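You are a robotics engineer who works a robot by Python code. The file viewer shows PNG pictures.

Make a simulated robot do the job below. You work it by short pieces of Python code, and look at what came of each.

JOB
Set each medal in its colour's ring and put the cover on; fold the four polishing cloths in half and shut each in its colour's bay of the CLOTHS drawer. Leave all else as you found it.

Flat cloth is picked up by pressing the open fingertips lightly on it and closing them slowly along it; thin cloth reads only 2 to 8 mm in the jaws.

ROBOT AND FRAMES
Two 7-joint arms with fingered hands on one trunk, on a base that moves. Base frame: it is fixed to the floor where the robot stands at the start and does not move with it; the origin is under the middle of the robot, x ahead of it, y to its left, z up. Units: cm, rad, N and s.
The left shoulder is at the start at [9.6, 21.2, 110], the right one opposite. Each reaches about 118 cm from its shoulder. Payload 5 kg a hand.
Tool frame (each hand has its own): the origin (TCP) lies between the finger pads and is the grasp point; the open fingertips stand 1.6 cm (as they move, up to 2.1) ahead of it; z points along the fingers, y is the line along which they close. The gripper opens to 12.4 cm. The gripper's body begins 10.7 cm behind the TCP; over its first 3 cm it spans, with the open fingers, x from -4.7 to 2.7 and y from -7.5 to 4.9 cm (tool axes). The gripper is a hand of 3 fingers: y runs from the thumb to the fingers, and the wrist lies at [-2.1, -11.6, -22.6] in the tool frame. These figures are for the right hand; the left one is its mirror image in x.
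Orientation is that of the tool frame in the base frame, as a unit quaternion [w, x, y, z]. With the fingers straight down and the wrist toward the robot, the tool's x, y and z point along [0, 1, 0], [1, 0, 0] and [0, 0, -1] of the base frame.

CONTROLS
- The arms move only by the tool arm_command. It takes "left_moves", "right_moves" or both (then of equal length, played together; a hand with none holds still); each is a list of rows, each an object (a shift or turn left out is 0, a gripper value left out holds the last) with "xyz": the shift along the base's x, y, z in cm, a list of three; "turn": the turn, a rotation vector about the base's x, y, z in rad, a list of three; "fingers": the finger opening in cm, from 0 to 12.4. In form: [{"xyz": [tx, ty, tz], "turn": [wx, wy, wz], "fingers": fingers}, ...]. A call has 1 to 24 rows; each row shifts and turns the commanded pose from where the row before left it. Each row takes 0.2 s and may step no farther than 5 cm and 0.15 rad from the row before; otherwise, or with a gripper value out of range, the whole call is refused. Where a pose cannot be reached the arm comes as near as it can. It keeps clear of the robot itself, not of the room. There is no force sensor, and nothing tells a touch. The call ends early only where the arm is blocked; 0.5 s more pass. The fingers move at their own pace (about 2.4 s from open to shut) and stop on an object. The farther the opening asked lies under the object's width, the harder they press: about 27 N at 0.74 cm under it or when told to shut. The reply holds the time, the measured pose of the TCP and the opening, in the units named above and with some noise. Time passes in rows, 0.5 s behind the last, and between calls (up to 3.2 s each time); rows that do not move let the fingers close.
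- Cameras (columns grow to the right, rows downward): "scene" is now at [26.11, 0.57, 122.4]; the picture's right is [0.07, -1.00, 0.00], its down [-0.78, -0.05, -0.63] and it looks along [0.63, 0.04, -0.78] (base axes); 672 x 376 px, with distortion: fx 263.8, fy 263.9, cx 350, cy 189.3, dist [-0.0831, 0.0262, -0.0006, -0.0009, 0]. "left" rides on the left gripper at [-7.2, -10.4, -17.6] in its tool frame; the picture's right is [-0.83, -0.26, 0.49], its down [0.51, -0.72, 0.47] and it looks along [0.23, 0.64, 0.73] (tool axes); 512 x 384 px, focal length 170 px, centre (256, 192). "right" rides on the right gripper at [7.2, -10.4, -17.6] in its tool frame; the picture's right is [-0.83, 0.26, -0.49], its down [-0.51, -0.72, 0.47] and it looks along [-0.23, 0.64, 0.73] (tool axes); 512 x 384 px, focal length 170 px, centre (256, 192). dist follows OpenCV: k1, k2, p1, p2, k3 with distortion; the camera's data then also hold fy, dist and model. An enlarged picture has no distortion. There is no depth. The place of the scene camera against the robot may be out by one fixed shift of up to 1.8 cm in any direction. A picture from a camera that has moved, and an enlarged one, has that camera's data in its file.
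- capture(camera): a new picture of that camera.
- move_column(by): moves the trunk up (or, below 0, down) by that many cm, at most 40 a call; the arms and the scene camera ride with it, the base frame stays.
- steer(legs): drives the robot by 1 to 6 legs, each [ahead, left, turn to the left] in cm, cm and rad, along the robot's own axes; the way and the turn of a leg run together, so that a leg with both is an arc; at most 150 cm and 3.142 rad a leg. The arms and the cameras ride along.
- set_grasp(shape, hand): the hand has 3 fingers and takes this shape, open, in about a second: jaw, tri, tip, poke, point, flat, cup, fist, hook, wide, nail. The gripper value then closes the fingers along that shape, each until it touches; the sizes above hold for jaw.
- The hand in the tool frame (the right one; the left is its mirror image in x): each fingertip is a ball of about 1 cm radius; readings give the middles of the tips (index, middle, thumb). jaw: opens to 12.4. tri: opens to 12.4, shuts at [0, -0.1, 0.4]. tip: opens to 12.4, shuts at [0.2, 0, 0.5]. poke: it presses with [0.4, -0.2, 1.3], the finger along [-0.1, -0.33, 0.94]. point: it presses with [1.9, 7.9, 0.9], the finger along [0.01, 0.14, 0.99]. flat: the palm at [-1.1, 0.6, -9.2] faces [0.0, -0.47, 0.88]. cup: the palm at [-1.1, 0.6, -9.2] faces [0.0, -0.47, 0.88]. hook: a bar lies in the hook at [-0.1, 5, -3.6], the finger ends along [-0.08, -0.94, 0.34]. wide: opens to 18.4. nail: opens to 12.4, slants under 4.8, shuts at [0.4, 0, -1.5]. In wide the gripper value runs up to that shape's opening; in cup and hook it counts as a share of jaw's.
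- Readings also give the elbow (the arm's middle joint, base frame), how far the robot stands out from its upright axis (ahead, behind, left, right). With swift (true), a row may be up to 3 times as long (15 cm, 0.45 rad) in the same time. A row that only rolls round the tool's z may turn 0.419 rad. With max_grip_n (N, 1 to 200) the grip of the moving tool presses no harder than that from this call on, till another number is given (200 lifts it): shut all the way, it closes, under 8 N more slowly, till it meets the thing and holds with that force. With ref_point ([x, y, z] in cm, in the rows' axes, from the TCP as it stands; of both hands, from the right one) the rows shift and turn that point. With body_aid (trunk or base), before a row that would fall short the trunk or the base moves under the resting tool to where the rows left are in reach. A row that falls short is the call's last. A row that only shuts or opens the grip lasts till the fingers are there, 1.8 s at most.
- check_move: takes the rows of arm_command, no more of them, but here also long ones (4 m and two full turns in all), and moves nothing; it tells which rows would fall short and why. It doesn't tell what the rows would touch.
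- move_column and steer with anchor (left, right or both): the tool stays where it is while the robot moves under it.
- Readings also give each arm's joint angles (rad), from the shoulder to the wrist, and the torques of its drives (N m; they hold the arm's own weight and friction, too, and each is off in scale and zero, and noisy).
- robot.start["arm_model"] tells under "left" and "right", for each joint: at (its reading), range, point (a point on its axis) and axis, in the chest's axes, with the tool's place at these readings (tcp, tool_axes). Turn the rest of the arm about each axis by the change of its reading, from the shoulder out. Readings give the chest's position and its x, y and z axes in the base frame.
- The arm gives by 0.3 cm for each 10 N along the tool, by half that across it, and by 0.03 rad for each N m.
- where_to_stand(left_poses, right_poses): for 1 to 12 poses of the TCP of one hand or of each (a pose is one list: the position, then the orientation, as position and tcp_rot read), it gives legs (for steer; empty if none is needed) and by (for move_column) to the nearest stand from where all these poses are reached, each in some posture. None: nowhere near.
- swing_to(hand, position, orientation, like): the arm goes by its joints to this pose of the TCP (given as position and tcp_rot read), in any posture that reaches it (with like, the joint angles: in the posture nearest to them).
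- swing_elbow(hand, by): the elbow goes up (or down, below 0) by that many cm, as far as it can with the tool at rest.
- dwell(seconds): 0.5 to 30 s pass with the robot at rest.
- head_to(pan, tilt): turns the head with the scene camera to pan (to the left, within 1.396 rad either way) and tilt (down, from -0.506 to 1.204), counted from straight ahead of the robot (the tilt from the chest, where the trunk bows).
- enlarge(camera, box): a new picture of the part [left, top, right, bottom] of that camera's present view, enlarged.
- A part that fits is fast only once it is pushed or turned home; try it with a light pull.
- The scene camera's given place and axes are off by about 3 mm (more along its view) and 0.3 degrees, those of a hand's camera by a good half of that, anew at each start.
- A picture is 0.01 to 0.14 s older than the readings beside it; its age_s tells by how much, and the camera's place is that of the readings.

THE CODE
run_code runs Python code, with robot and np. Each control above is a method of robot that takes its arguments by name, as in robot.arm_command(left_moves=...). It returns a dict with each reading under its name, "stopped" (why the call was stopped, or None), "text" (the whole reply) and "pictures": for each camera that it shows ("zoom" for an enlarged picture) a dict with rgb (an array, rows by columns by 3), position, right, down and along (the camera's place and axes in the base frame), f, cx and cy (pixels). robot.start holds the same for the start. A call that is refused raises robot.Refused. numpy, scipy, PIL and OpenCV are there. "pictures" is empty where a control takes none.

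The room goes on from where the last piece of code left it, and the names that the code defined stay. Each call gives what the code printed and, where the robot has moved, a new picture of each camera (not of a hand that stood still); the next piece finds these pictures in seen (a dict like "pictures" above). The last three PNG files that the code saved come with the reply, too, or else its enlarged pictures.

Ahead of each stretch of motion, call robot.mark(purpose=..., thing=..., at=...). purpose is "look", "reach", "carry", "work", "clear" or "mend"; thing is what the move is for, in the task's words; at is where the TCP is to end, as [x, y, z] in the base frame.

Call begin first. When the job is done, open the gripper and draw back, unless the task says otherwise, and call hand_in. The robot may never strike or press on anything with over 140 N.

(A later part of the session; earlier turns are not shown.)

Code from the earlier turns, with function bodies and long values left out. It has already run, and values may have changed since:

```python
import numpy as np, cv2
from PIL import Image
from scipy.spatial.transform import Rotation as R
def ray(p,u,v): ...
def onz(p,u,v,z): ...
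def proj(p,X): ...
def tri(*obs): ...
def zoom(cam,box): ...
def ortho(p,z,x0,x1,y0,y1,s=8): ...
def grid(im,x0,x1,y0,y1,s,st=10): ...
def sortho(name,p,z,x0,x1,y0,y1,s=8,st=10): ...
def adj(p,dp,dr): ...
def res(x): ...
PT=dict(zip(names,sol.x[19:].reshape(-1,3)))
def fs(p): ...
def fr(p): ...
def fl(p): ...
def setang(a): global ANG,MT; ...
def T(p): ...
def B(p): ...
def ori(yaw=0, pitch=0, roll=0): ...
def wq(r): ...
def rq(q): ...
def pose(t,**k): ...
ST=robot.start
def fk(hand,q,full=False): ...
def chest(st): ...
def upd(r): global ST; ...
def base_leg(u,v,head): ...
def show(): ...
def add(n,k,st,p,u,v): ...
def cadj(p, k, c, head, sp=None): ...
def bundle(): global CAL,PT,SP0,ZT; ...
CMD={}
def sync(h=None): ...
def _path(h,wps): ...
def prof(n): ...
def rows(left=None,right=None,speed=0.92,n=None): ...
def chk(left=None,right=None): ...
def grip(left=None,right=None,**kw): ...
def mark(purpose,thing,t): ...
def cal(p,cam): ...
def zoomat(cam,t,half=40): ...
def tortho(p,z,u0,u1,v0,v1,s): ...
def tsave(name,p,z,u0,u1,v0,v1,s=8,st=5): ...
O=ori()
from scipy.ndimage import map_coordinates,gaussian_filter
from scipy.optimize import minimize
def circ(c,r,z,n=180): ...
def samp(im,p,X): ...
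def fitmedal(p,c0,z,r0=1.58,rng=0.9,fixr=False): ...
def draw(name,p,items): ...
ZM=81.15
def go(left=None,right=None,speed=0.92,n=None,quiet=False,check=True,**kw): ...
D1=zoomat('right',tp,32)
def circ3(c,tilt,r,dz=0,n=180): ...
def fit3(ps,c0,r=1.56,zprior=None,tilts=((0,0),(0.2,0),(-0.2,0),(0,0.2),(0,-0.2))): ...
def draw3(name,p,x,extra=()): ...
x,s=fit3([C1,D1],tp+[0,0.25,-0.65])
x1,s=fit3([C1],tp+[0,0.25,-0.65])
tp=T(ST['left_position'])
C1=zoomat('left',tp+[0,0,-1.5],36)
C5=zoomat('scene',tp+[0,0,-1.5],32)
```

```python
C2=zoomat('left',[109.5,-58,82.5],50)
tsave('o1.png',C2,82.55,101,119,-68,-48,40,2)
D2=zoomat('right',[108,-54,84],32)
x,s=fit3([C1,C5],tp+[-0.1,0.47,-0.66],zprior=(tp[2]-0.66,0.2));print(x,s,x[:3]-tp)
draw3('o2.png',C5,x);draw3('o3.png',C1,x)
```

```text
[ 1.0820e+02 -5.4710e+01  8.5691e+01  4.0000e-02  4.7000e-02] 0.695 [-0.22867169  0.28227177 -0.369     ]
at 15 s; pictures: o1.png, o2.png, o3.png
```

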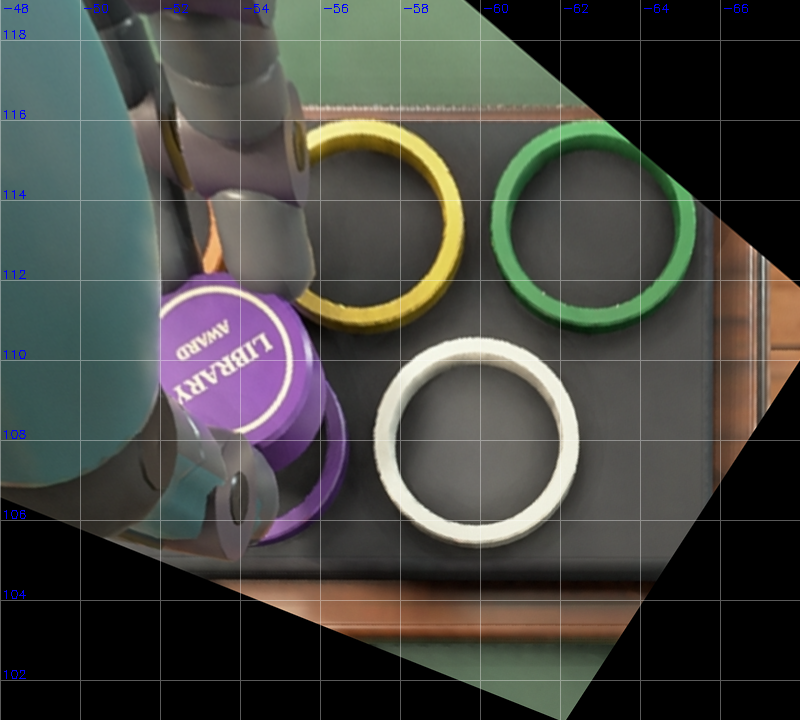

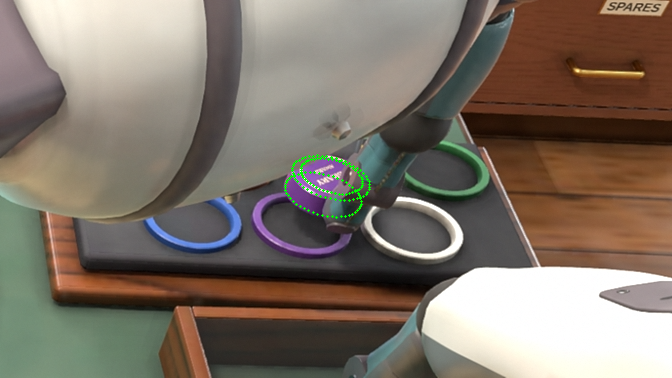

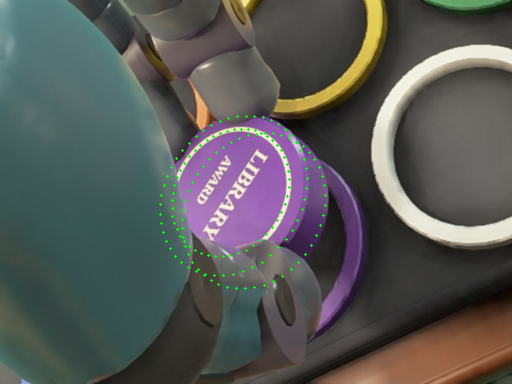

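```python
def fitring(p,c0,z,rng=0.5,ro=2.56,ri=2.12,mask=None):
    # outer edge on the far side and inner edge on the near side are both silhouettes of the top face
    g=gaussian_filter(p['rgb'].astype(float),(0.8,0.8,0));cam=T(p['position'])
    a=np.linspace(0,2*np.pi,180,endpoint=False);d=np.array(c0[:2])-cam[:2];d/=np.linalg.norm(d);cs=np.cos(a)*d[0]+np.sin(a)*d[1]
    far=cs>-0.15;near=cs<0.15
    gm=g.max(2)
    def sc(x):
        o=samp(gm,p,circ(x,ro-0.06,z))-samp(gm,p,circ(x,ro+0.06,z))
        i=samp(gm,p,circ(x,ri+0.06,z))-samp(gm,p,circ(x,ri-0.06,z))
        return -(np.sum(np.tanh(np.maximum(o[far],0)/60))+np.sum(np.tanh(np.maximum(i[near],0)/60)))/(far.sum()+near.sum())
    b=min(([c0[0]+i,c0[1]+j] for i in np.arange(-rng,rng+.01,.05) for j in np.arange(-rng,rng+.01,.05)),key=sc)
    s=minimize(sc,b,method='Nelder-Mead',options={'initial_simplex':np.vstack([b,b+np.eye(2)*0.03])})
    return s.x.round(2),round(float(-s.fun),2)
RING={n:T(PT['r_'+n])[:2] for n in('red','orange','yellow','green','blue','purple','white')}
ZR=82.65
for n in('white','green','yellow','purple'):print(n,fitring(C2,RING[n],ZR),RING[n].round(2))
go(left=[(CMD['left'][0]+[-0.33,0.40,84.85-tp[2]],)],n=3)
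tp=T(ST['left_position'])
C2=zoomat('left',[109.5,-57,82.5],45);C1=zoomat('left',tp+[0,0,-1.5],32);C5=zoomat('scene',tp+[0,0,-1.5],32)
for n in('white','green','yellow','purple'):print(n,fitring(C2,RING[n],ZR))
print(fitmedal(C1,tp+[-.13,.42,0],tp[2]-0.58,r0=1.56,fixr=True,rng=0.4))
```

```text
white (array([107.96, -59.91]), 0.97) [108.21 -60.13]
green (array([113.35, -62.82]), 0.72) [113.62 -63.09]
yellow (array([113.38, -57.02]), 0.65) [113.61 -57.23]
purple (array([107.98, -54.13]), 0.26) [108.22 -54.34]
left 3 rows -> [107.95 -54.5   84.94] err [-0.02 -0.15 -0.15] [ 0.     0.    -0.005] w 2.81 elb [ 73. -15. 109.]
white (array([107.93, -59.96]), 0.98)
green (array([113.32, -62.89]), 0.56)
yellow (array([113.39, -57.07]), 0.68)
purple (array([107.98, -54.15]), 0.34)
(array([107.929, -54.2  ,   1.558]), np.float64(0.46))
at 16 s; pictures: scene, left, 122_zoom.png, 124_zoom.png, 126_zoom.png
```

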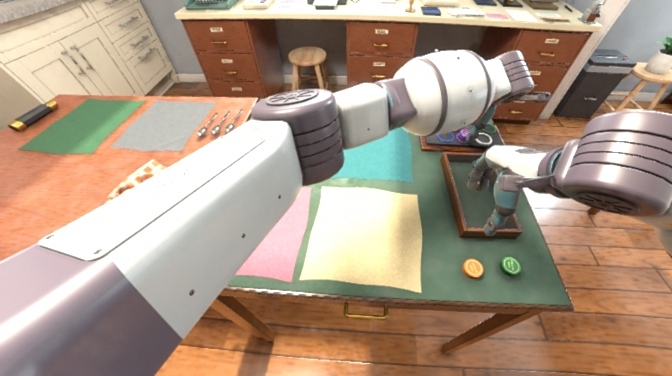

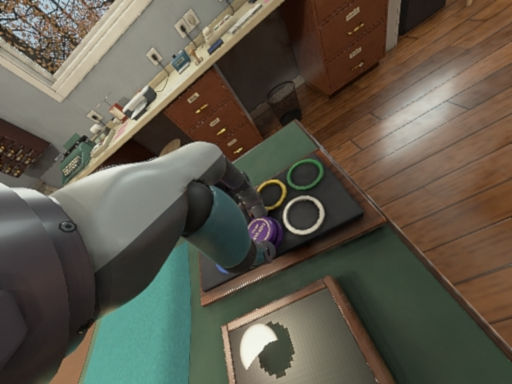

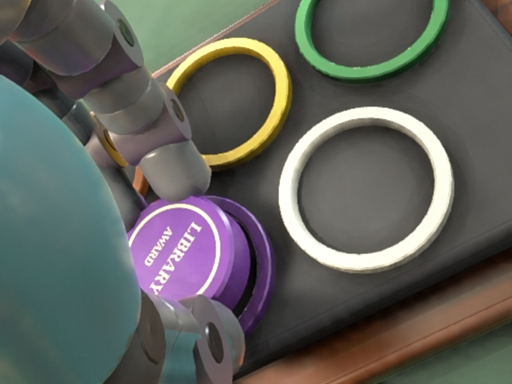

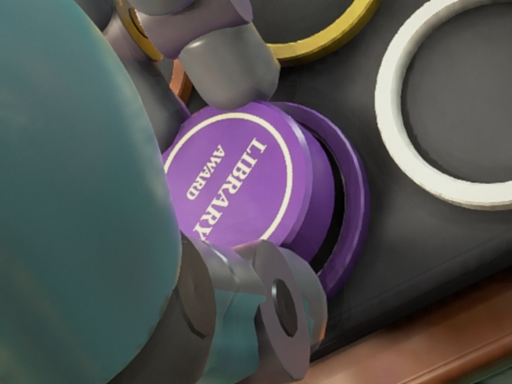

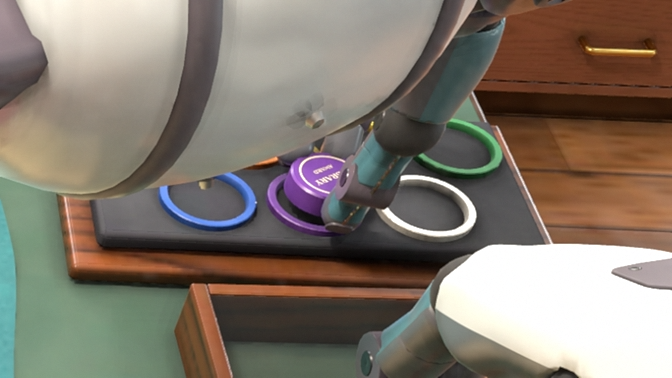

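```python
print(ST['left_joint torques'])
go(left=[(CMD['left'][0]+[0.02,0.04,-0.85],)],n=3)
print(ST['left_joint torques'])
tp=T(ST['left_position'])
C1=zoomat('left',tp+[0,0,-1.5],32);C5=zoomat('scene',tp+[0,0,-1.5],32)
print(fitmedal(C1,tp+[-.13,.42,0],tp[2]-0.58,r0=1.56,fixr=True,rng=0.4))
```

```text
[53.92, -4.64, 13.73, 2.75, -1.07, 0.19, 0.0]
left 3 rows -> [107.92 -54.49  84.24] err [-0.07 -0.18  0.  ] [ 0.     0.    -0.005] w 2.84 elb [ 74. -14. 110.]
[50.18, -3.63, 12.39, 1.76, -0.48, -0.03, -0.17]
(array([108.075, -53.907,   1.575]), np.float64(0.45))
at 17 s; pictures: scene, left, 131_zoom.png, 133_zoom.png
```

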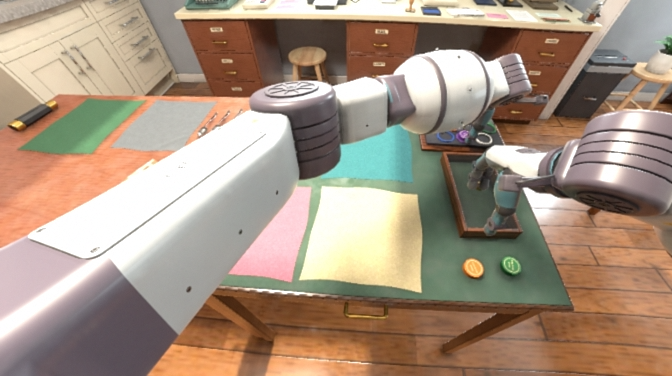

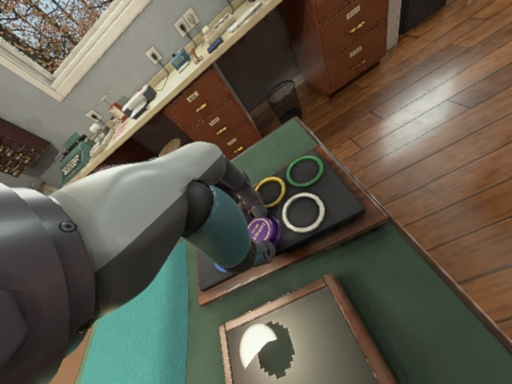

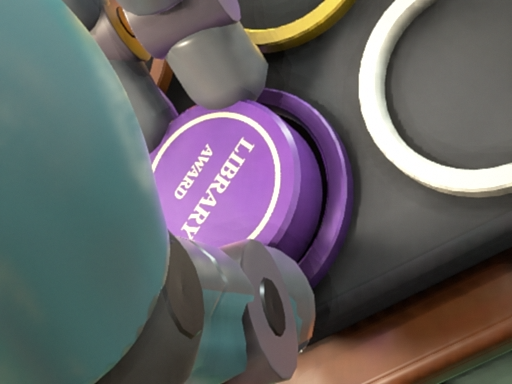

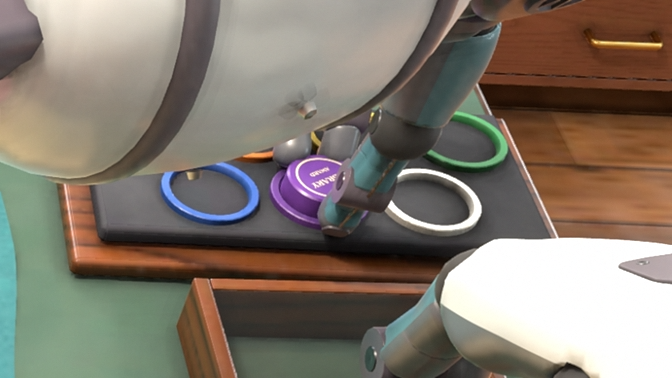

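```python
C2=zoomat('left',[109.5,-57,82.5],45)
for n in('white','yellow','purple'):print(n,fitring(C2,RING[n],ZR))
for n in('white','blue','purple'):print('scene',n,fitring(C5,RING[n],ZR))
x,s=fit3([C1,C5],tp+[-0.1,0.47,-0.5]);print(x,s,x[:3]-tp)
rc=fitring(C2,RING['purple'],ZR)[0]
draw3('o3.png',C1,x,[circ(rc,2.12,ZR,50)]);draw3('o2.png',C5,x)
Image.fromarray(C5['rgb'][130:260,230:400]).resize((850,650),Image.BICUBIC).save('o1.png')
print(ST['left_fingertips'])
```

```text
white (array([108.03, -59.85]), 0.98)
yellow (array([113.48, -56.95]), 0.71)
purple (array([108.06, -54.05]), 0.35)
scene white (array([108.09, -60.05]), 0.74)
scene blue (array([108.13, -48.42]), 0.7)
scene purple (array([108.13, -54.18]), 0.28)
[ 1.07844e+02 -5.40500e+01  8.39870e+01  1.50000e-02  1.20000e-02] 0.908 [-0.07507308  0.43798094 -0.253     ]
[[-0.88, 2.31, 0.47], [1.54, 2.26, 0.36], [0.02, -2.77, 0.37]]
at 17 s; pictures: o3.png, o2.png, o1.png
```

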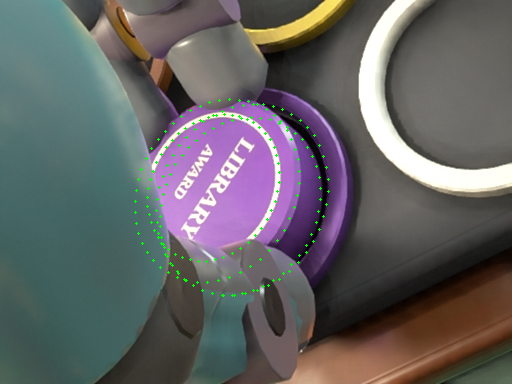

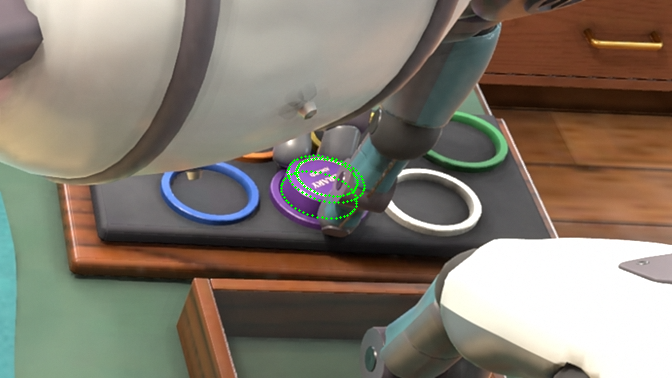

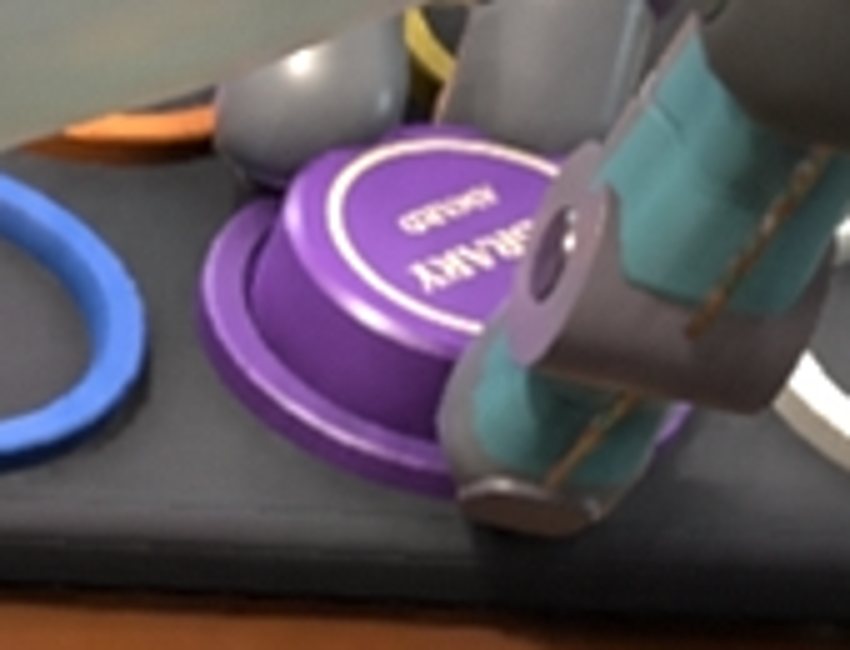

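```python
mark('clear','purple medal',tp)
grip(left=4.6)
tp=T(ST['left_position'])
C1=zoomat('left',tp+[0,0,-1.5],32);C5=zoomat('scene',tp+[0,0,-1.5],32);C2=zoomat('left',[109.5,-57,82.5],45)
def seated(ps,n,ref):
    for p,pr,rf in ps:
        f,s=fitring(pr,RING[rf],ZR);c=f+RING[n]-RING[rf]
        m,s2=fitmedal(p,c,ZR+0.8,r0=1.56,fixr=True,rng=0.8);print(n,'offset if seated',(m[:2]-c).round(2),s,s2)
seated([(C1,C2,'white'),(C5,C5,'white')],'purple','white')
Image.fromarray(C1['rgb']).save('o2.png');Image.fromarray(C5['rgb'][130:260,230:400]).resize((850,650),Image.BICUBIC).save('o1.png')
```

```text
left w 4.51 [[-0.78, 3.18, 0.52], [1.44, 3.45, 0.47], [-0.01, -3.54, 0.44]] [107.9  -54.31  84.24]
purple offset if seated [-0.01  0.16] 0.98 0.7
purple offset if seated [ 0.11 -0.05] 0.66 0.43
at 19 s; pictures: scene, left, o2.png, o1.png
```

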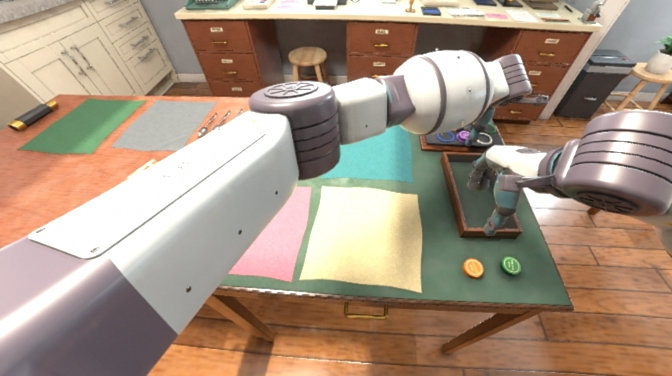

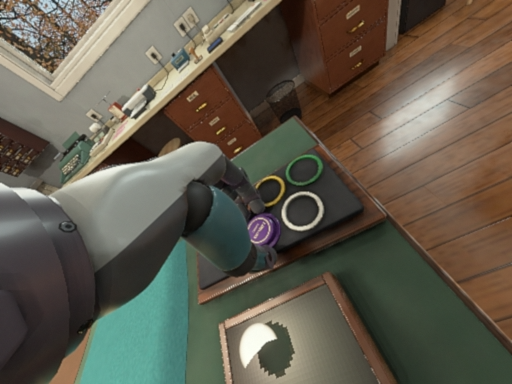

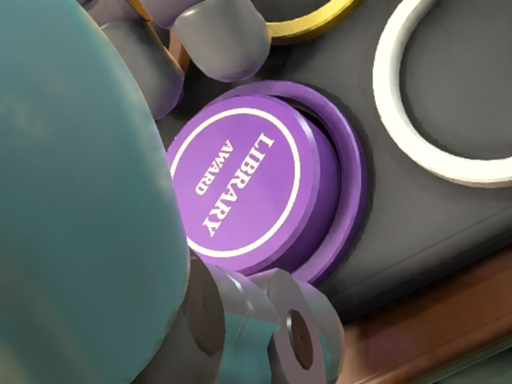

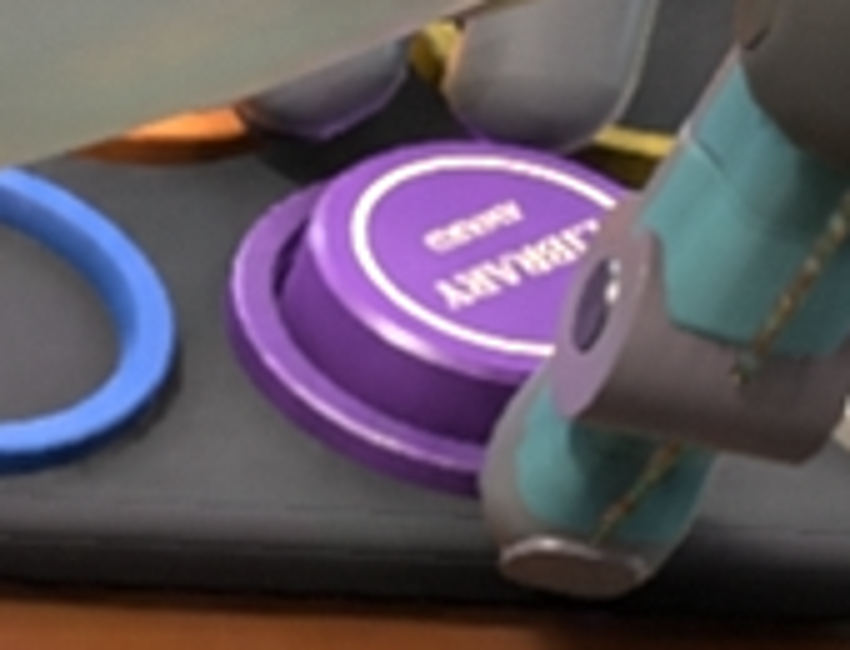

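```python
MED={'blue':[120.03,-5.6],'red':[119.87,-13.58],'yellow':[121.3,-23.7],'white':[120.7,-34.24],'orange':[67.3,-48.2],'green':[68.15,-56.65]}
def tcp(h): return T(ST[h+'_position'])
def gofs(h,yaw=0):
    # medal centre from TCP at the grasp, table axes
    return R.from_rotvec([0,0,yaw]).apply([0.0,0.3 if h=='left' else -0.3,0])
def approach(h,n,via,yaw=0,other=None):
    t=np.r_[MED[n],0]-gofs(h,yaw);Oy=ori(yaw)
    mark('reach',n+' medal',t+[0,0,81.8])
    go(**{h:via+[(t+[0,0,85.2],Oy,5.4),(t+[0,0,82.7],Oy,5.4)]},**(other or {}))
    p=zoomat(h,np.r_[MED[n],81.15],32);m,s=fitmedal(p,MED[n],ZM,r0=1.56,fixr=True,rng=0.7);print(n,m,s,ST[h+'_fingertips'])
    draw('o1.png',p,[(m,1.56,ZM),(m,1.95,ZM-0.1)])
    return m[:2],s
def pick(h,m,yaw=0,z=81.8):
    t=np.r_[m,z]-gofs(h,yaw);d=t-tcp(h)
    go(**{h:[(CMD[h][0]+d,None,5.0)]},n=2)
    grip(**{h:0},max_grip_n=10)
c=CMD['left'][0]
m,s=approach('left','blue',[(c+[0,0,2.5],O,4.8),([110,-46,89],O,5.4),([118.5,-13,88.5],O,5.4)])
C5=zoomat('scene',[110,-54,83],32)
seated([(C5,C5,'white')],'purple','white')
Image.fromarray(C5['rgb']).save('o2.png')
```

```text
left 14 rows -> [119.99  -6.04  82.82] err [-0.04 -0.14  0.12] [-0.003  0.001 -0.005] w 5.26 elb [ 70.  18. 110.]
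blue [120.037  -5.574   1.583] 0.89 [[-0.9, 3.58, 0.5], [1.5, 3.58, 0.54], [-0.01, -3.71, 0.45]]
purple offset if seated [ 0.11 -0.06] 0.89 0.67
at 22 s; pictures: scene, left, o1.png, o2.png
```

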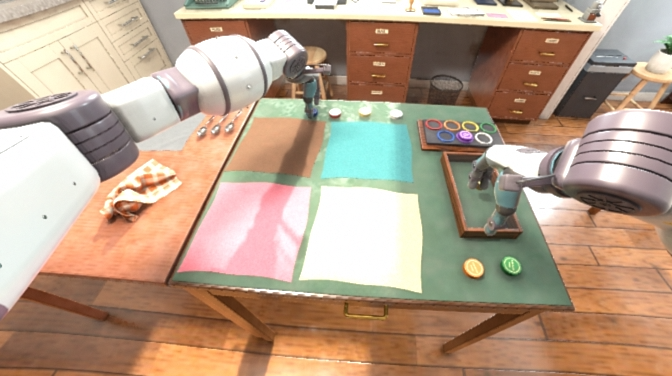

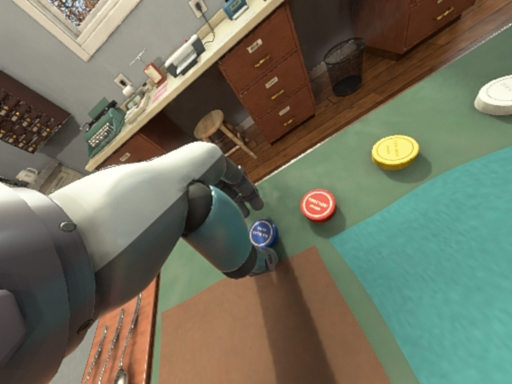

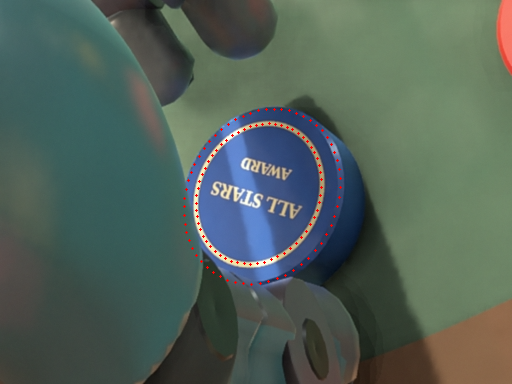

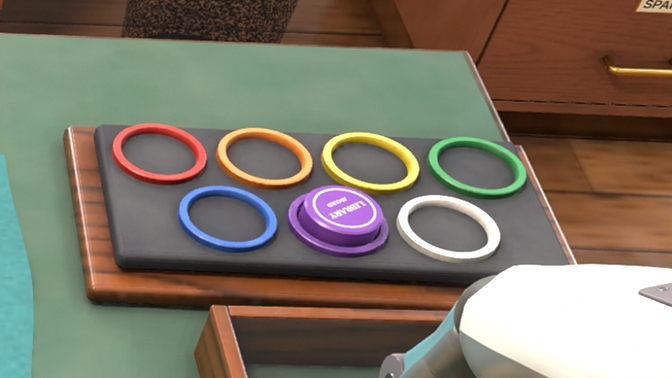

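```python
RING={'purple':np.array([108.0,-54.16]),'white':np.array([108.0,-59.96]),'blue':np.array([108.0,-48.36]),'red':np.array([113.4,-45.46]),'orange':np.array([113.4,-51.26]),'yellow':np.array([113.4,-57.06]),'green':np.array([113.4,-62.86])}
HOLD={}
def held(h,m):
    tp=tcp(h);p=zoomat(h,np.r_[m,81.15],32);f,s=fitmedal(p,m,ZM,r0=1.56,fixr=True,rng=0.5)
    o=np.r_[f[:2],ZM]-tp;HOLD[h]=rq(ST[h+'_tcp_rot']).inv().apply(B(o));print('held at',o.round(2),s)
    return p
def carry(h,n,via,yaw=0,other=None,zh=85.0):
    Oy=ori(yaw);o=T(Oy.apply(HOLD[h]));t=np.r_[RING[n]-o[:2],0];mark('carry',n+' medal',t+[0,0,84.2])
    c=CMD[h][0]
    go(**{h:[(c+[0,0,2.0],)]+via+[(t+[0,0,zh+1.8],Oy),(t+[0,0,zh],Oy)]},**(other or {}))
def aim(h,n,refs,save=True):
    tp=tcp(h);o=T(rq(ST[h+'_tcp_rot']).apply(HOLD[h]));c=tp+o
    p=zoomat(h,c+[0,0,-0.8],32);m,s=fitmedal(p,c,c[2],r0=1.56,fixr=True,rng=0.5)
    est=[]
    for rf in refs:
        q=zoomat(h,np.r_[RING[rf],ZR],34);f,sc=fitring(q,RING[rf],ZR);est.append((f+RING[n]-RING[rf],sc));print(' ring',rf,est[-1])
    w=np.array([e[1] for e in est])**3;rc=(np.array([e[0] for e in est])*w[:,None]).sum(0)/w.sum()
    print('medal',m[:2],s,'expected',c.round(2),'ring',rc.round(2),'shift',(rc-m[:2]).round(2),ST[h+'_fingertips'])
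    if save:draw('o1.png',p,[(m,1.56,c[2]),(rc,2.12,ZR)])
    return rc-m[:2],c[2]
pick('left',m)
if 2.4<ST['left_grip_width']<3.6:
    p=held('left',m);Image.fromarray(p['rgb']).save('o2.png')
    carry('left','blue',[([118,-13,88],O),([110,-41,88.3],O)])
    d,zc=aim('left','blue',['white','orange','yellow','blue'])
```

```text
left 2 rows -> [120.01  -5.79  81.59] err [-0.06 -0.05 -0.09] [-0.001  0.002 -0.005] w 5.01 elb [ 70.  18. 109.]
left w 3.78 [[-0.76, 2.7, 0.54], [1.57, 2.68, 0.51], [0.09, -3.14, 0.47]] [119.98  -5.77  81.61]
at 23 s; pictures: scene, left
```

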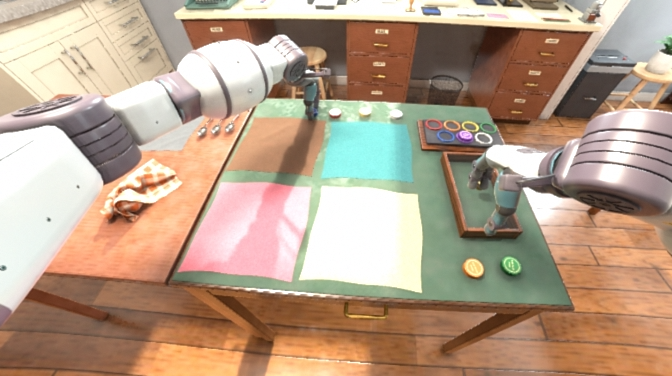

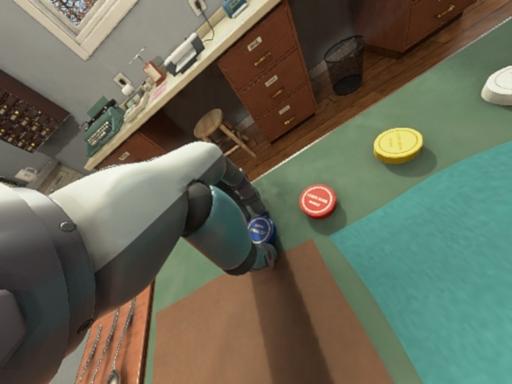

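```python
mark('carry','blue medal',[108,-48.7,84.2])
go(left=[(CMD['left'][0]+[0,0,0.2],)],n=1);print(ST['left_fingertips'])
p=held('left',m)
if 2.4<ST['left_grip_width']<3.65:
    Image.fromarray(p['rgb']).save('o2.png')
    carry('left','blue',[([118,-13,88],O),([110,-41,88.3],O)])
    d,zc=aim('left','blue',['white','orange','yellow','blue'])
```

```text
left 1 rows -> [119.97  -5.81  81.77] err [-0.11 -0.07 -0.11] [-0.001  0.002 -0.005] w 2.8 elb [ 70.  17. 109.]
[[-0.94, 2.37, 0.55], [1.58, 2.22, 0.5], [0.09, -2.81, 0.45]]
held at [ 0.04  0.28 -0.62] 0.47
left 13 rows -> [107.92 -48.63  84.98] err [-0.04  0.01 -0.02] [ 0.002 -0.003 -0.004] w 2.7 elb [ 75.  -8. 110.]
 ring white (array([107.91, -48.45]), 0.98)
 ring orange (array([107.97, -48.52]), 0.69)
 ring yellow (array([107.93, -48.49]), 0.97)
 ring blue (array([108.02, -48.49]), 0.38)
medal [107.995 -48.479] 0.46 expected [107.97 -48.35  84.36] ring [107.93 -48.48] shift [-0.07  0.  ] [[-0.94, 2.37, 0.55], [1.58, 2.22, 0.5], [0.03, -2.73, 0.39]]
at 27 s; pictures: scene, left, o2.png, o1.png
```

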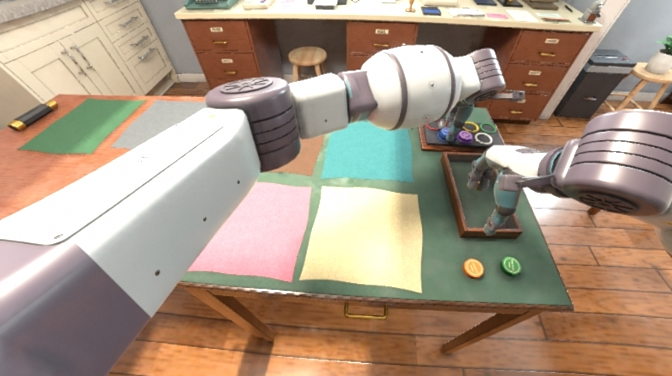

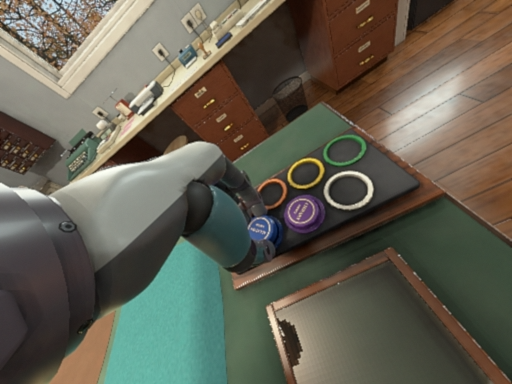

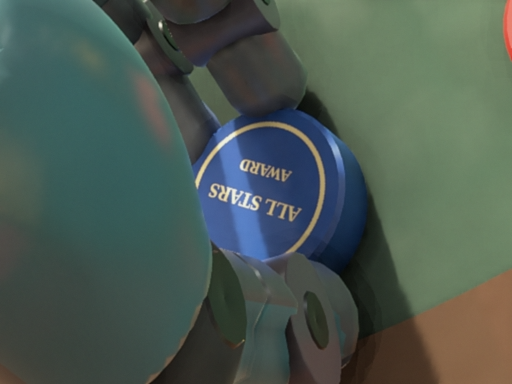

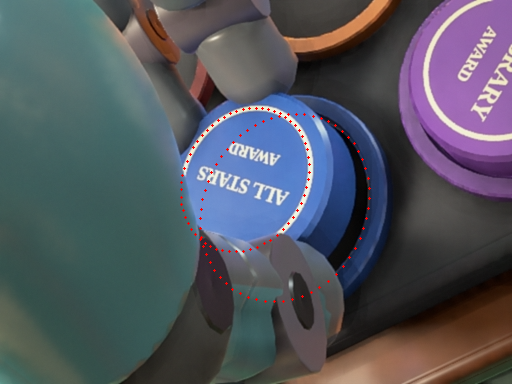

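```python
def put(h,n,d,z=84.25):
    go(**{h:[(CMD[h][0]+[d[0],d[1],z-tcp(h)[2]],)]},n=3)
    tp=tcp(h);p=zoomat(h,np.r_[RING[n],83.3],32);Image.fromarray(p['rgb']).save('o1.png')
    mark('clear',n+' medal',tp);grip(**{h:4.5})
    p=zoomat(h,np.r_[RING[n],83.3],32);Image.fromarray(p['rgb']).save('o2.png');return p
p=put('left','blue',[-0.03,0.02]);q=zoomat('left',np.r_[RING['yellow'],ZR],34)
seated([(p,q,'yellow')],'blue','yellow')
```

```text
left 3 rows -> [107.81 -48.69  84.39] err [-0.12 -0.06  0.12] [ 0.002 -0.003 -0.004] w 2.72 elb [ 75.  -8. 110.]
left w 4.46 [[-0.84, 3.11, 0.46], [1.47, 3.31, 0.53], [0.02, -3.43, 0.41]] [107.63 -48.81  84.27]
blue offset if seated [0.16 0.12] 0.98 0.34
at 30 s; pictures: scene, left, o1.png, o2.png
```

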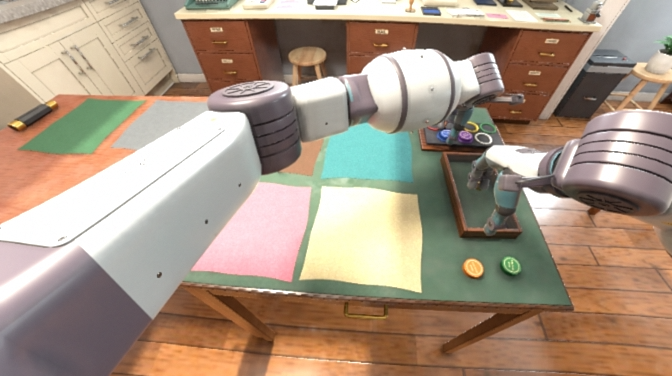

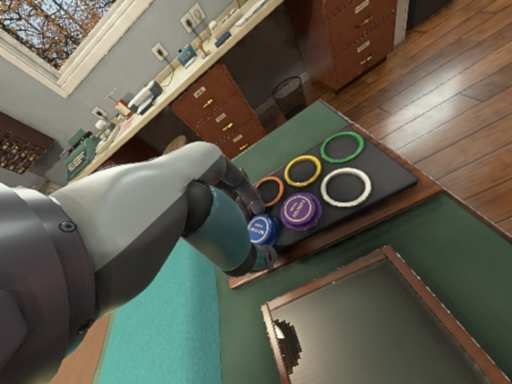

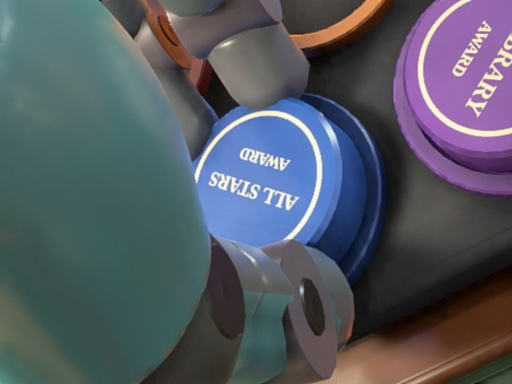

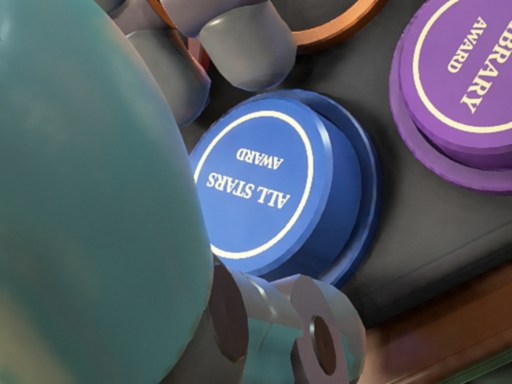

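```python
C5=zoomat('scene',[108,-50,83],32);D2=zoomat('right',[108,-49,83],32)
x,s=fit3([p,C5],np.r_[RING['blue'],83.6]);print(x,s)
rc=fitring(p,RING['blue'],ZR);print(rc,fitring(C5,RING['blue'],ZR),fitring(C5,RING['white'],ZR),tcp('left'))
draw3('o1.png',p,x,[circ(rc[0],2.12,ZR,50)])
Image.fromarray(C5['rgb'][120:260,220:400]).resize((900,700),Image.BICUBIC).save('o2.png');Image.fromarray(D2['rgb']).save('o3.png')
```

```text
[ 1.0786e+02 -4.8531e+01  8.3961e+01 -9.1000e-02  9.8000e-02] 1.125
(array([107.96, -48.71]), 0.31) (array([108.13, -48.4 ]), 0.41) (array([108.09, -60.02]), 0.91) [107.62974366 -48.80800836  84.27      ]
at 30 s; pictures: o1.png, o2.png, o3.png
```

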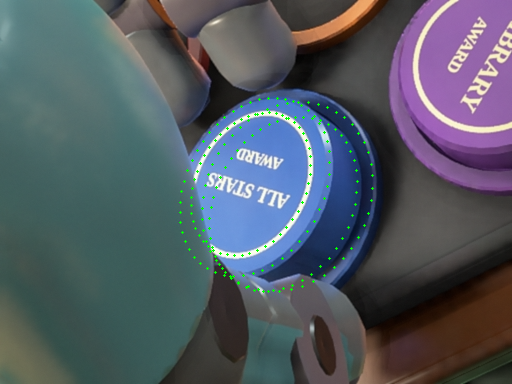

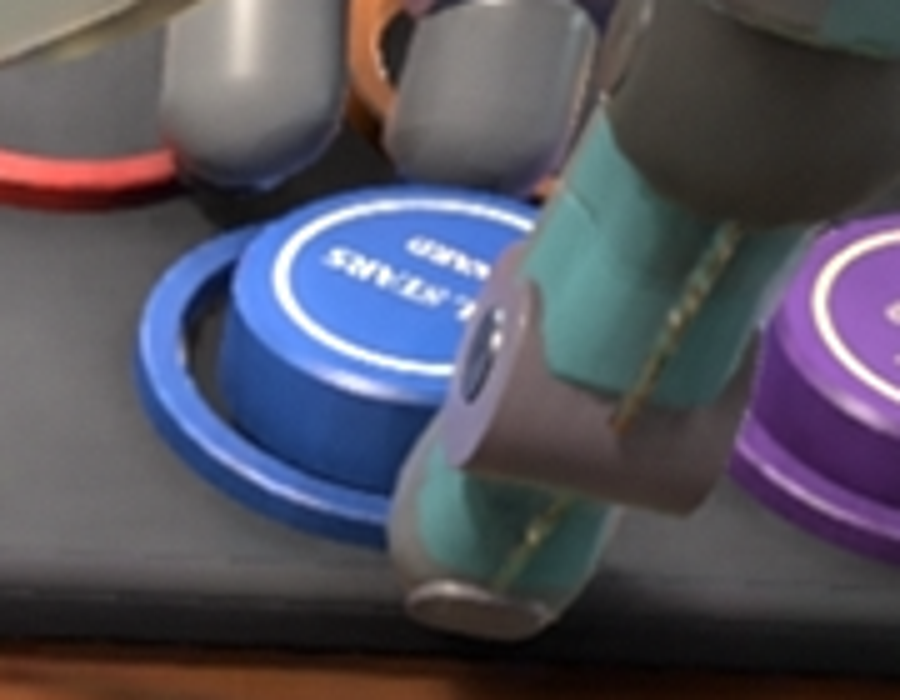

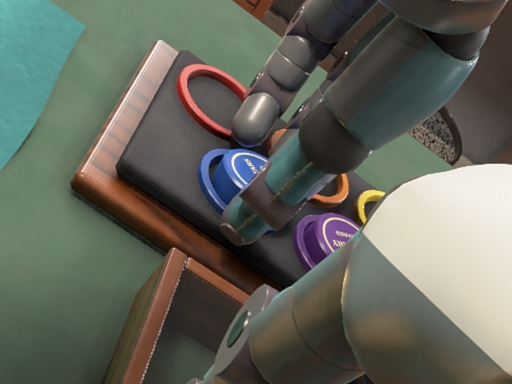

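```python
tp=tcp('left');c=CMD['left'][0];e=c-tp
mark('mend','blue medal',[108.9,-49.6,84.5])
go(left=[(np.array([108.35,-49.95,84.52])+e*0.5,),(np.array([108.9,-49.6,84.5])+e*0.5,)],n=5)
p=zoomat('left',np.r_[RING['blue'],83.3],32);C5=zoomat('scene',[108,-50,83],32)
Image.fromarray(C5['rgb'][120:260,220:400]).resize((900,700),Image.BICUBIC).save('o2.png');Image.fromarray(p['rgb']).save('o1.png')
print(fit3([p,C5],np.r_[RING['blue'],83.6]))
```

```text
left 5 rows -> [108.84 -49.66  84.28] err [-0.21 -0.15 -0.22] [ 0.002 -0.003 -0.004] w 4.47 elb [ 74. -10. 110.]
(array([ 1.08015e+02, -4.83290e+01,  8.37650e+01,  4.00000e-03,
        7.00000e-03]), np.float64(0.862))
at 31 s; pictures: scene, left, o2.png, o1.png
```

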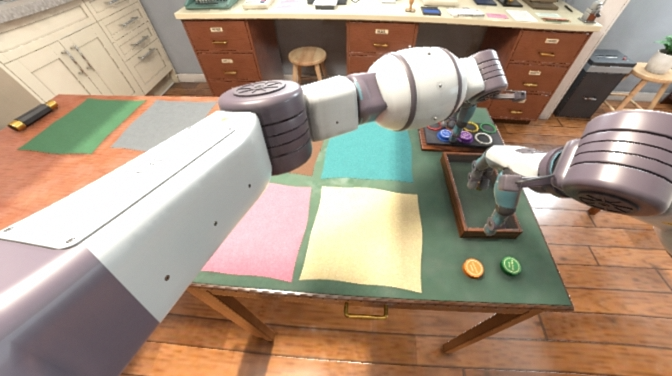

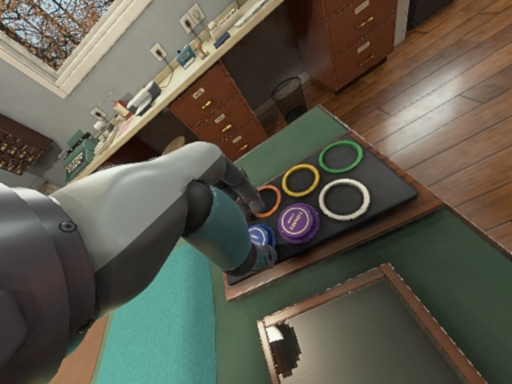

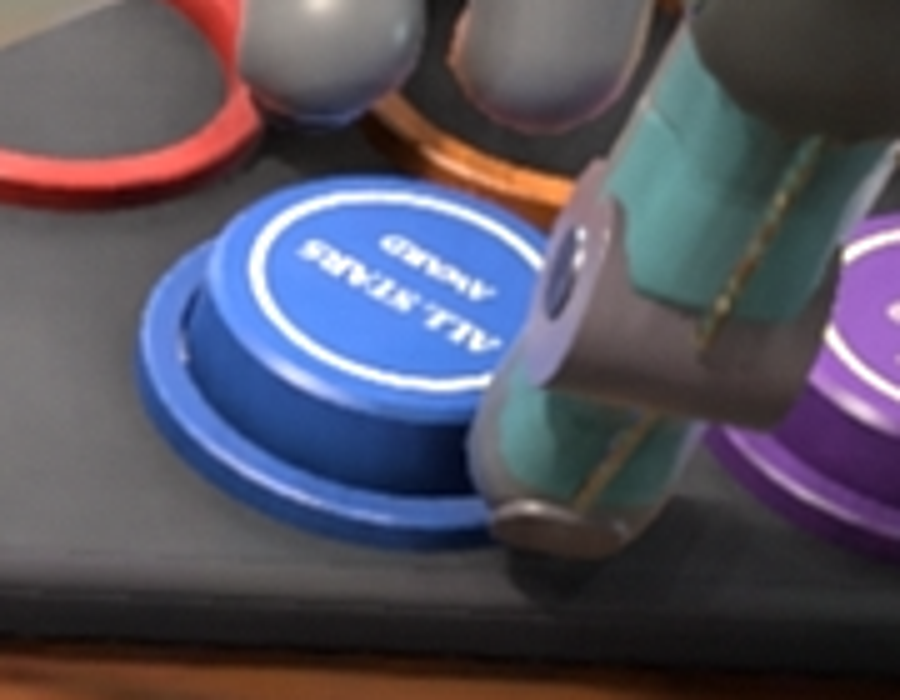

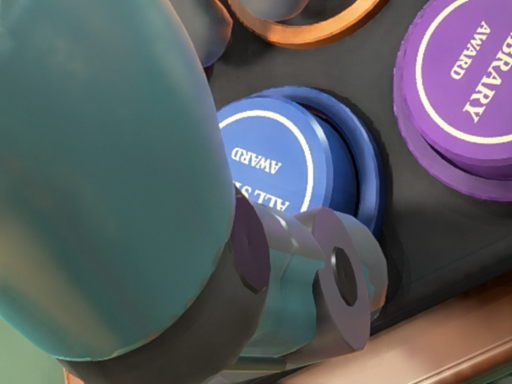

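```python
q=zoomat('left',np.r_[RING['purple'],83.3],32);cz=q['position'][2]
f,s=fitmedal(q,RING['purple'],83.5,rng=0.5);print(f,s,'seated top z',cz-(cz-83.5)*1.56/f[2])
for z in(82.5,82.65,82.8,82.95):
    o={}
    for n in('white','yellow','orange','green'):
        qq=zoomat('left',np.r_[RING[n],ZR],36) if z==82.5 else ZZ[n]
        if z==82.5: globals().setdefault('ZZ',{})[n]=qq
        o[n]=fitring(qq,RING[n],z)
    print(z,o,fitring(C5,RING['white'],z))
c=CMD['left'][0]
m,s=approach('left','red',[(c+[-0.25,-0.1,2.5],O,4.8),([110.5,-43,89],O,5.4),([118.3,-20,88.5],O,5.4)])
C5=zoomat('scene',[110,-54,83],32);Image.fromarray(C5['rgb']).save('o2.png')
```

```text
[107.939 -54.073   1.556] 0.9 seated top z 83.45292294073806
82.5 {'white': (array([108.04, -59.91]), 0.98), 'yellow': (array([113.49, -57.03]), 0.97), 'orange': (array([113.51, -51.2 ]), 0.74), 'green': (array([113.46, -62.84]), 0.85)} (array([108.26, -60.16]), 0.93)
82.65 {'white': (array([107.97, -59.89]), 0.97), 'yellow': (array([113.37, -57.03]), 0.97), 'orange': (array([113.39, -51.25]), 0.75), 'green': (array([113.34, -62.79]), 0.85)} (array([108.07, -60.05]), 0.93)
82.8 {'white': (array([107.89, -59.87]), 0.95), 'yellow': (array([113.25, -57.02]), 0.95), 'orange': (array([113.27, -51.3 ]), 0.74), 'green': (array([113.22, -62.74]), 0.81)} (array([107.88, -59.94]), 0.93)
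82.95 {'white': (array([107.82, -59.84]), 0.86), 'yellow': (array([113.13, -57.02]), 0.91), 'orange': (array([113.15, -51.34]), 0.7), 'green': (array([113.1 , -62.69]), 0.69)} (array([107.69, -59.83]), 0.92)
left 12 rows -> [119.6  -14.04  82.57] err [-0.27 -0.16 -0.13] [ 0.002 -0.003 -0.005] w 5.23 elb [ 72.  13. 109.]
red [119.998 -13.477   1.564] 0.85 [[-0.79, 3.55, 0.47], [1.51, 3.71, 0.53], [-0.05, -3.82, 0.41]]
at 34 s; pictures: scene, left, o1.png, o2.png
```

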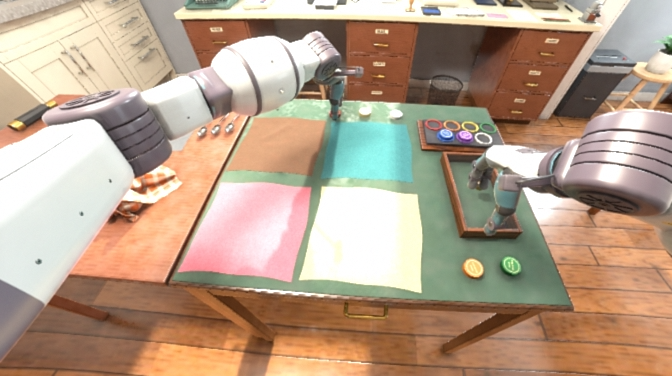

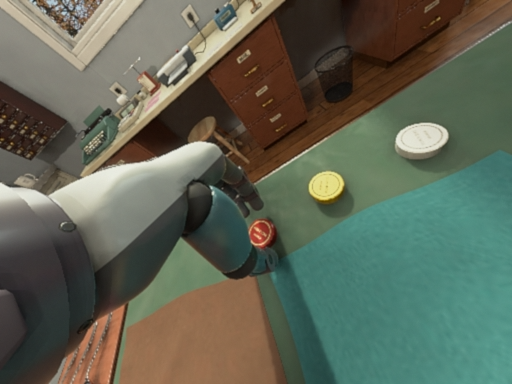

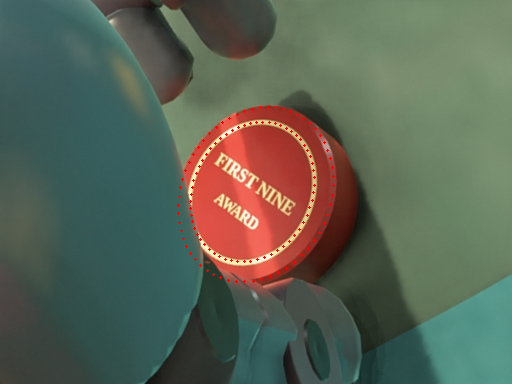

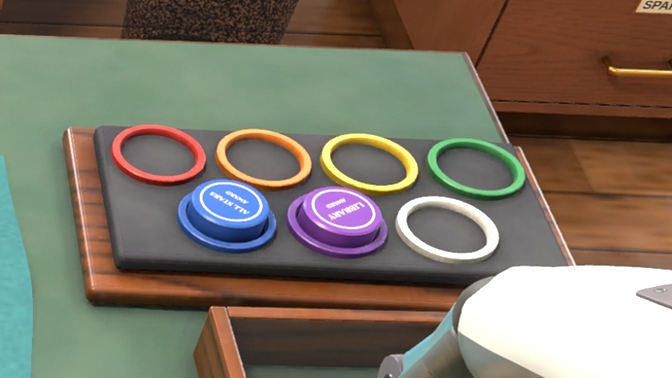

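```python
def pick(h,m,yaw=0,z=81.78):
    t=np.r_[m,z]-gofs(h,yaw);e=CMD[h][0]-tcp(h)
    go(**{h:[(t+e*0.5+[0,0,0.03],None,5.0)]},n=2)
    grip(**{h:0},max_grip_n=10)
    if ST[h+'_grip_width']>3.5:
        go(**{h:[(CMD[h][0]+[0,0,0.2],)]},n=1)
def aim(h,n,refs):
    tp=tcp(h);o=T(rq(ST[h+'_tcp_rot']).apply(HOLD[h]));c=tp+o
    p=zoomat(h,c+[0,0,-0.8],32);m,s=fitmedal(p,c,c[2],r0=1.56,fixr=True,rng=0.5)
    est=[]
    for rf in refs:
        q=zoomat(h,np.r_[RING[rf],ZR],34);f,sc=fitring(q,RING[rf],ZR);est.append((f+RING[n]-RING[rf],sc));print(' ring',rf,est[-1])
    w=np.array([e[1] for e in est])**3;rc=(np.array([e[0] for e in est])*w[:,None]).sum(0)/w.sum()
    print('medal',m[:2],s,'expected',c.round(2),'ring',rc.round(2),'shift',(rc-m[:2]).round(2),ST[h+'_fingertips'])
    draw('o1.png',p,[(m,1.56,c[2]),(m,1.97,c[2]-1.12),(rc,2.12,ZR)])
    return rc-m[:2],c[2]
def held(h,m):
    tp=tcp(h);p=zoomat(h,np.r_[m,81.15],32);f,s=fitmedal(p,m,ZM,r0=1.56,fixr=True,rng=0.5)
    o=np.r_[f[:2],ZM]-tp;HOLD[h]=rq(ST[h+'_tcp_rot']).inv().apply(B(o));print('held at',o.round(2),s)
    draw('o2.png',p,[(f,1.56,ZM),(f,1.97,ZM-1.12)])
pick('left',m)
held('left',m)
if 2.4<ST['left_grip_width']<3.65:
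    carry('left','red',[([119,-20,87.5],O),([114.5,-40,87.8],O)],zh=84.8)
    d,zc=aim('left','red',['orange','yellow','red'])
```

```text
left 2 rows -> [120.04 -13.76  81.85] err [-0.09 -0.07 -0.03] [ 0.001 -0.002 -0.005] w 4.91 elb [ 72.  13. 109.]
left w 2.99 [[-0.87, 2.27, 0.52], [1.6, 1.99, 0.48], [-0.06, -3.16, 0.32]] [120.06 -13.75  81.84]
held at [-0.37  0.26 -0.69] 0.58
left 10 rows -> [113.63 -45.72  84.68] err [-0.14 -0.   -0.12] [ 0.002 -0.003 -0.005] w 0.0 elb [ 75.  -9. 111.]
 ring orange (array([113.26, -45.54]), 0.99)
 ring yellow (array([113.24, -45.51]), 0.98)
 ring red (array([113.28, -45.53]), 0.62)
medal [113.659 -45.387] -0.01 expected [113.26 -45.46  83.99] ring [113.25 -45.53] shift [-0.41 -0.14] [[-0.94, 0.5, 0.51], [1.64, 0.23, 0.43], [-0.03, -0.82, 0.26]]
at 39 s; pictures: scene, left, o2.png, o1.png
```

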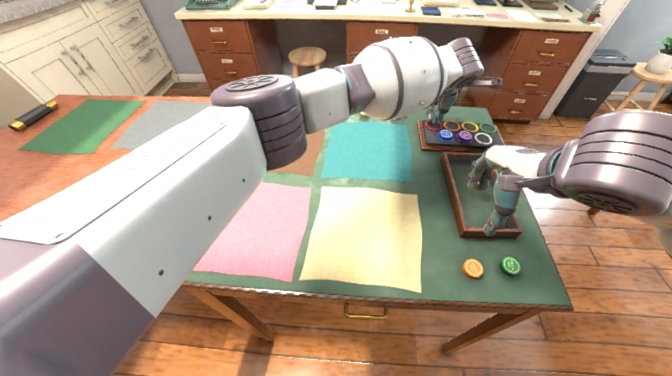

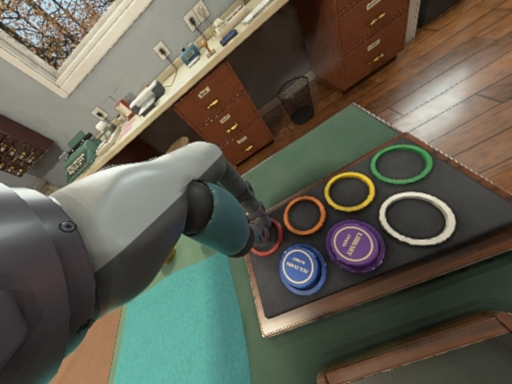

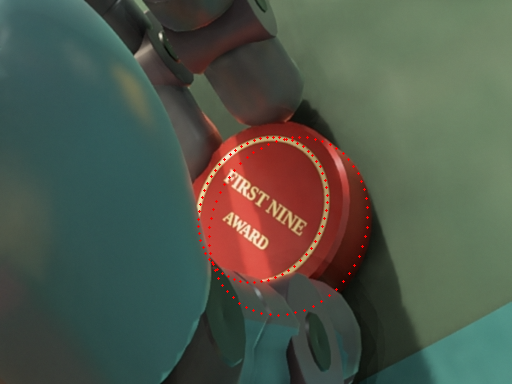

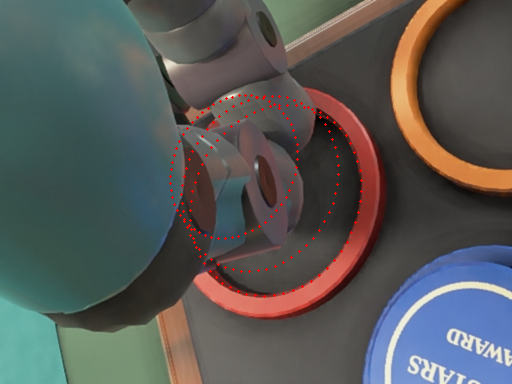

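```python
D2=zoomat('right',[118,-18,81],55)
pr=cal(robot.capture(camera='right')['pictures']['right'],'right');Image.fromarray(pr['rgb']).save('o2.png');Image.fromarray(D2['rgb']).save('o1.png')
```

```text
at 39 s; pictures: o2.png, o1.png
```

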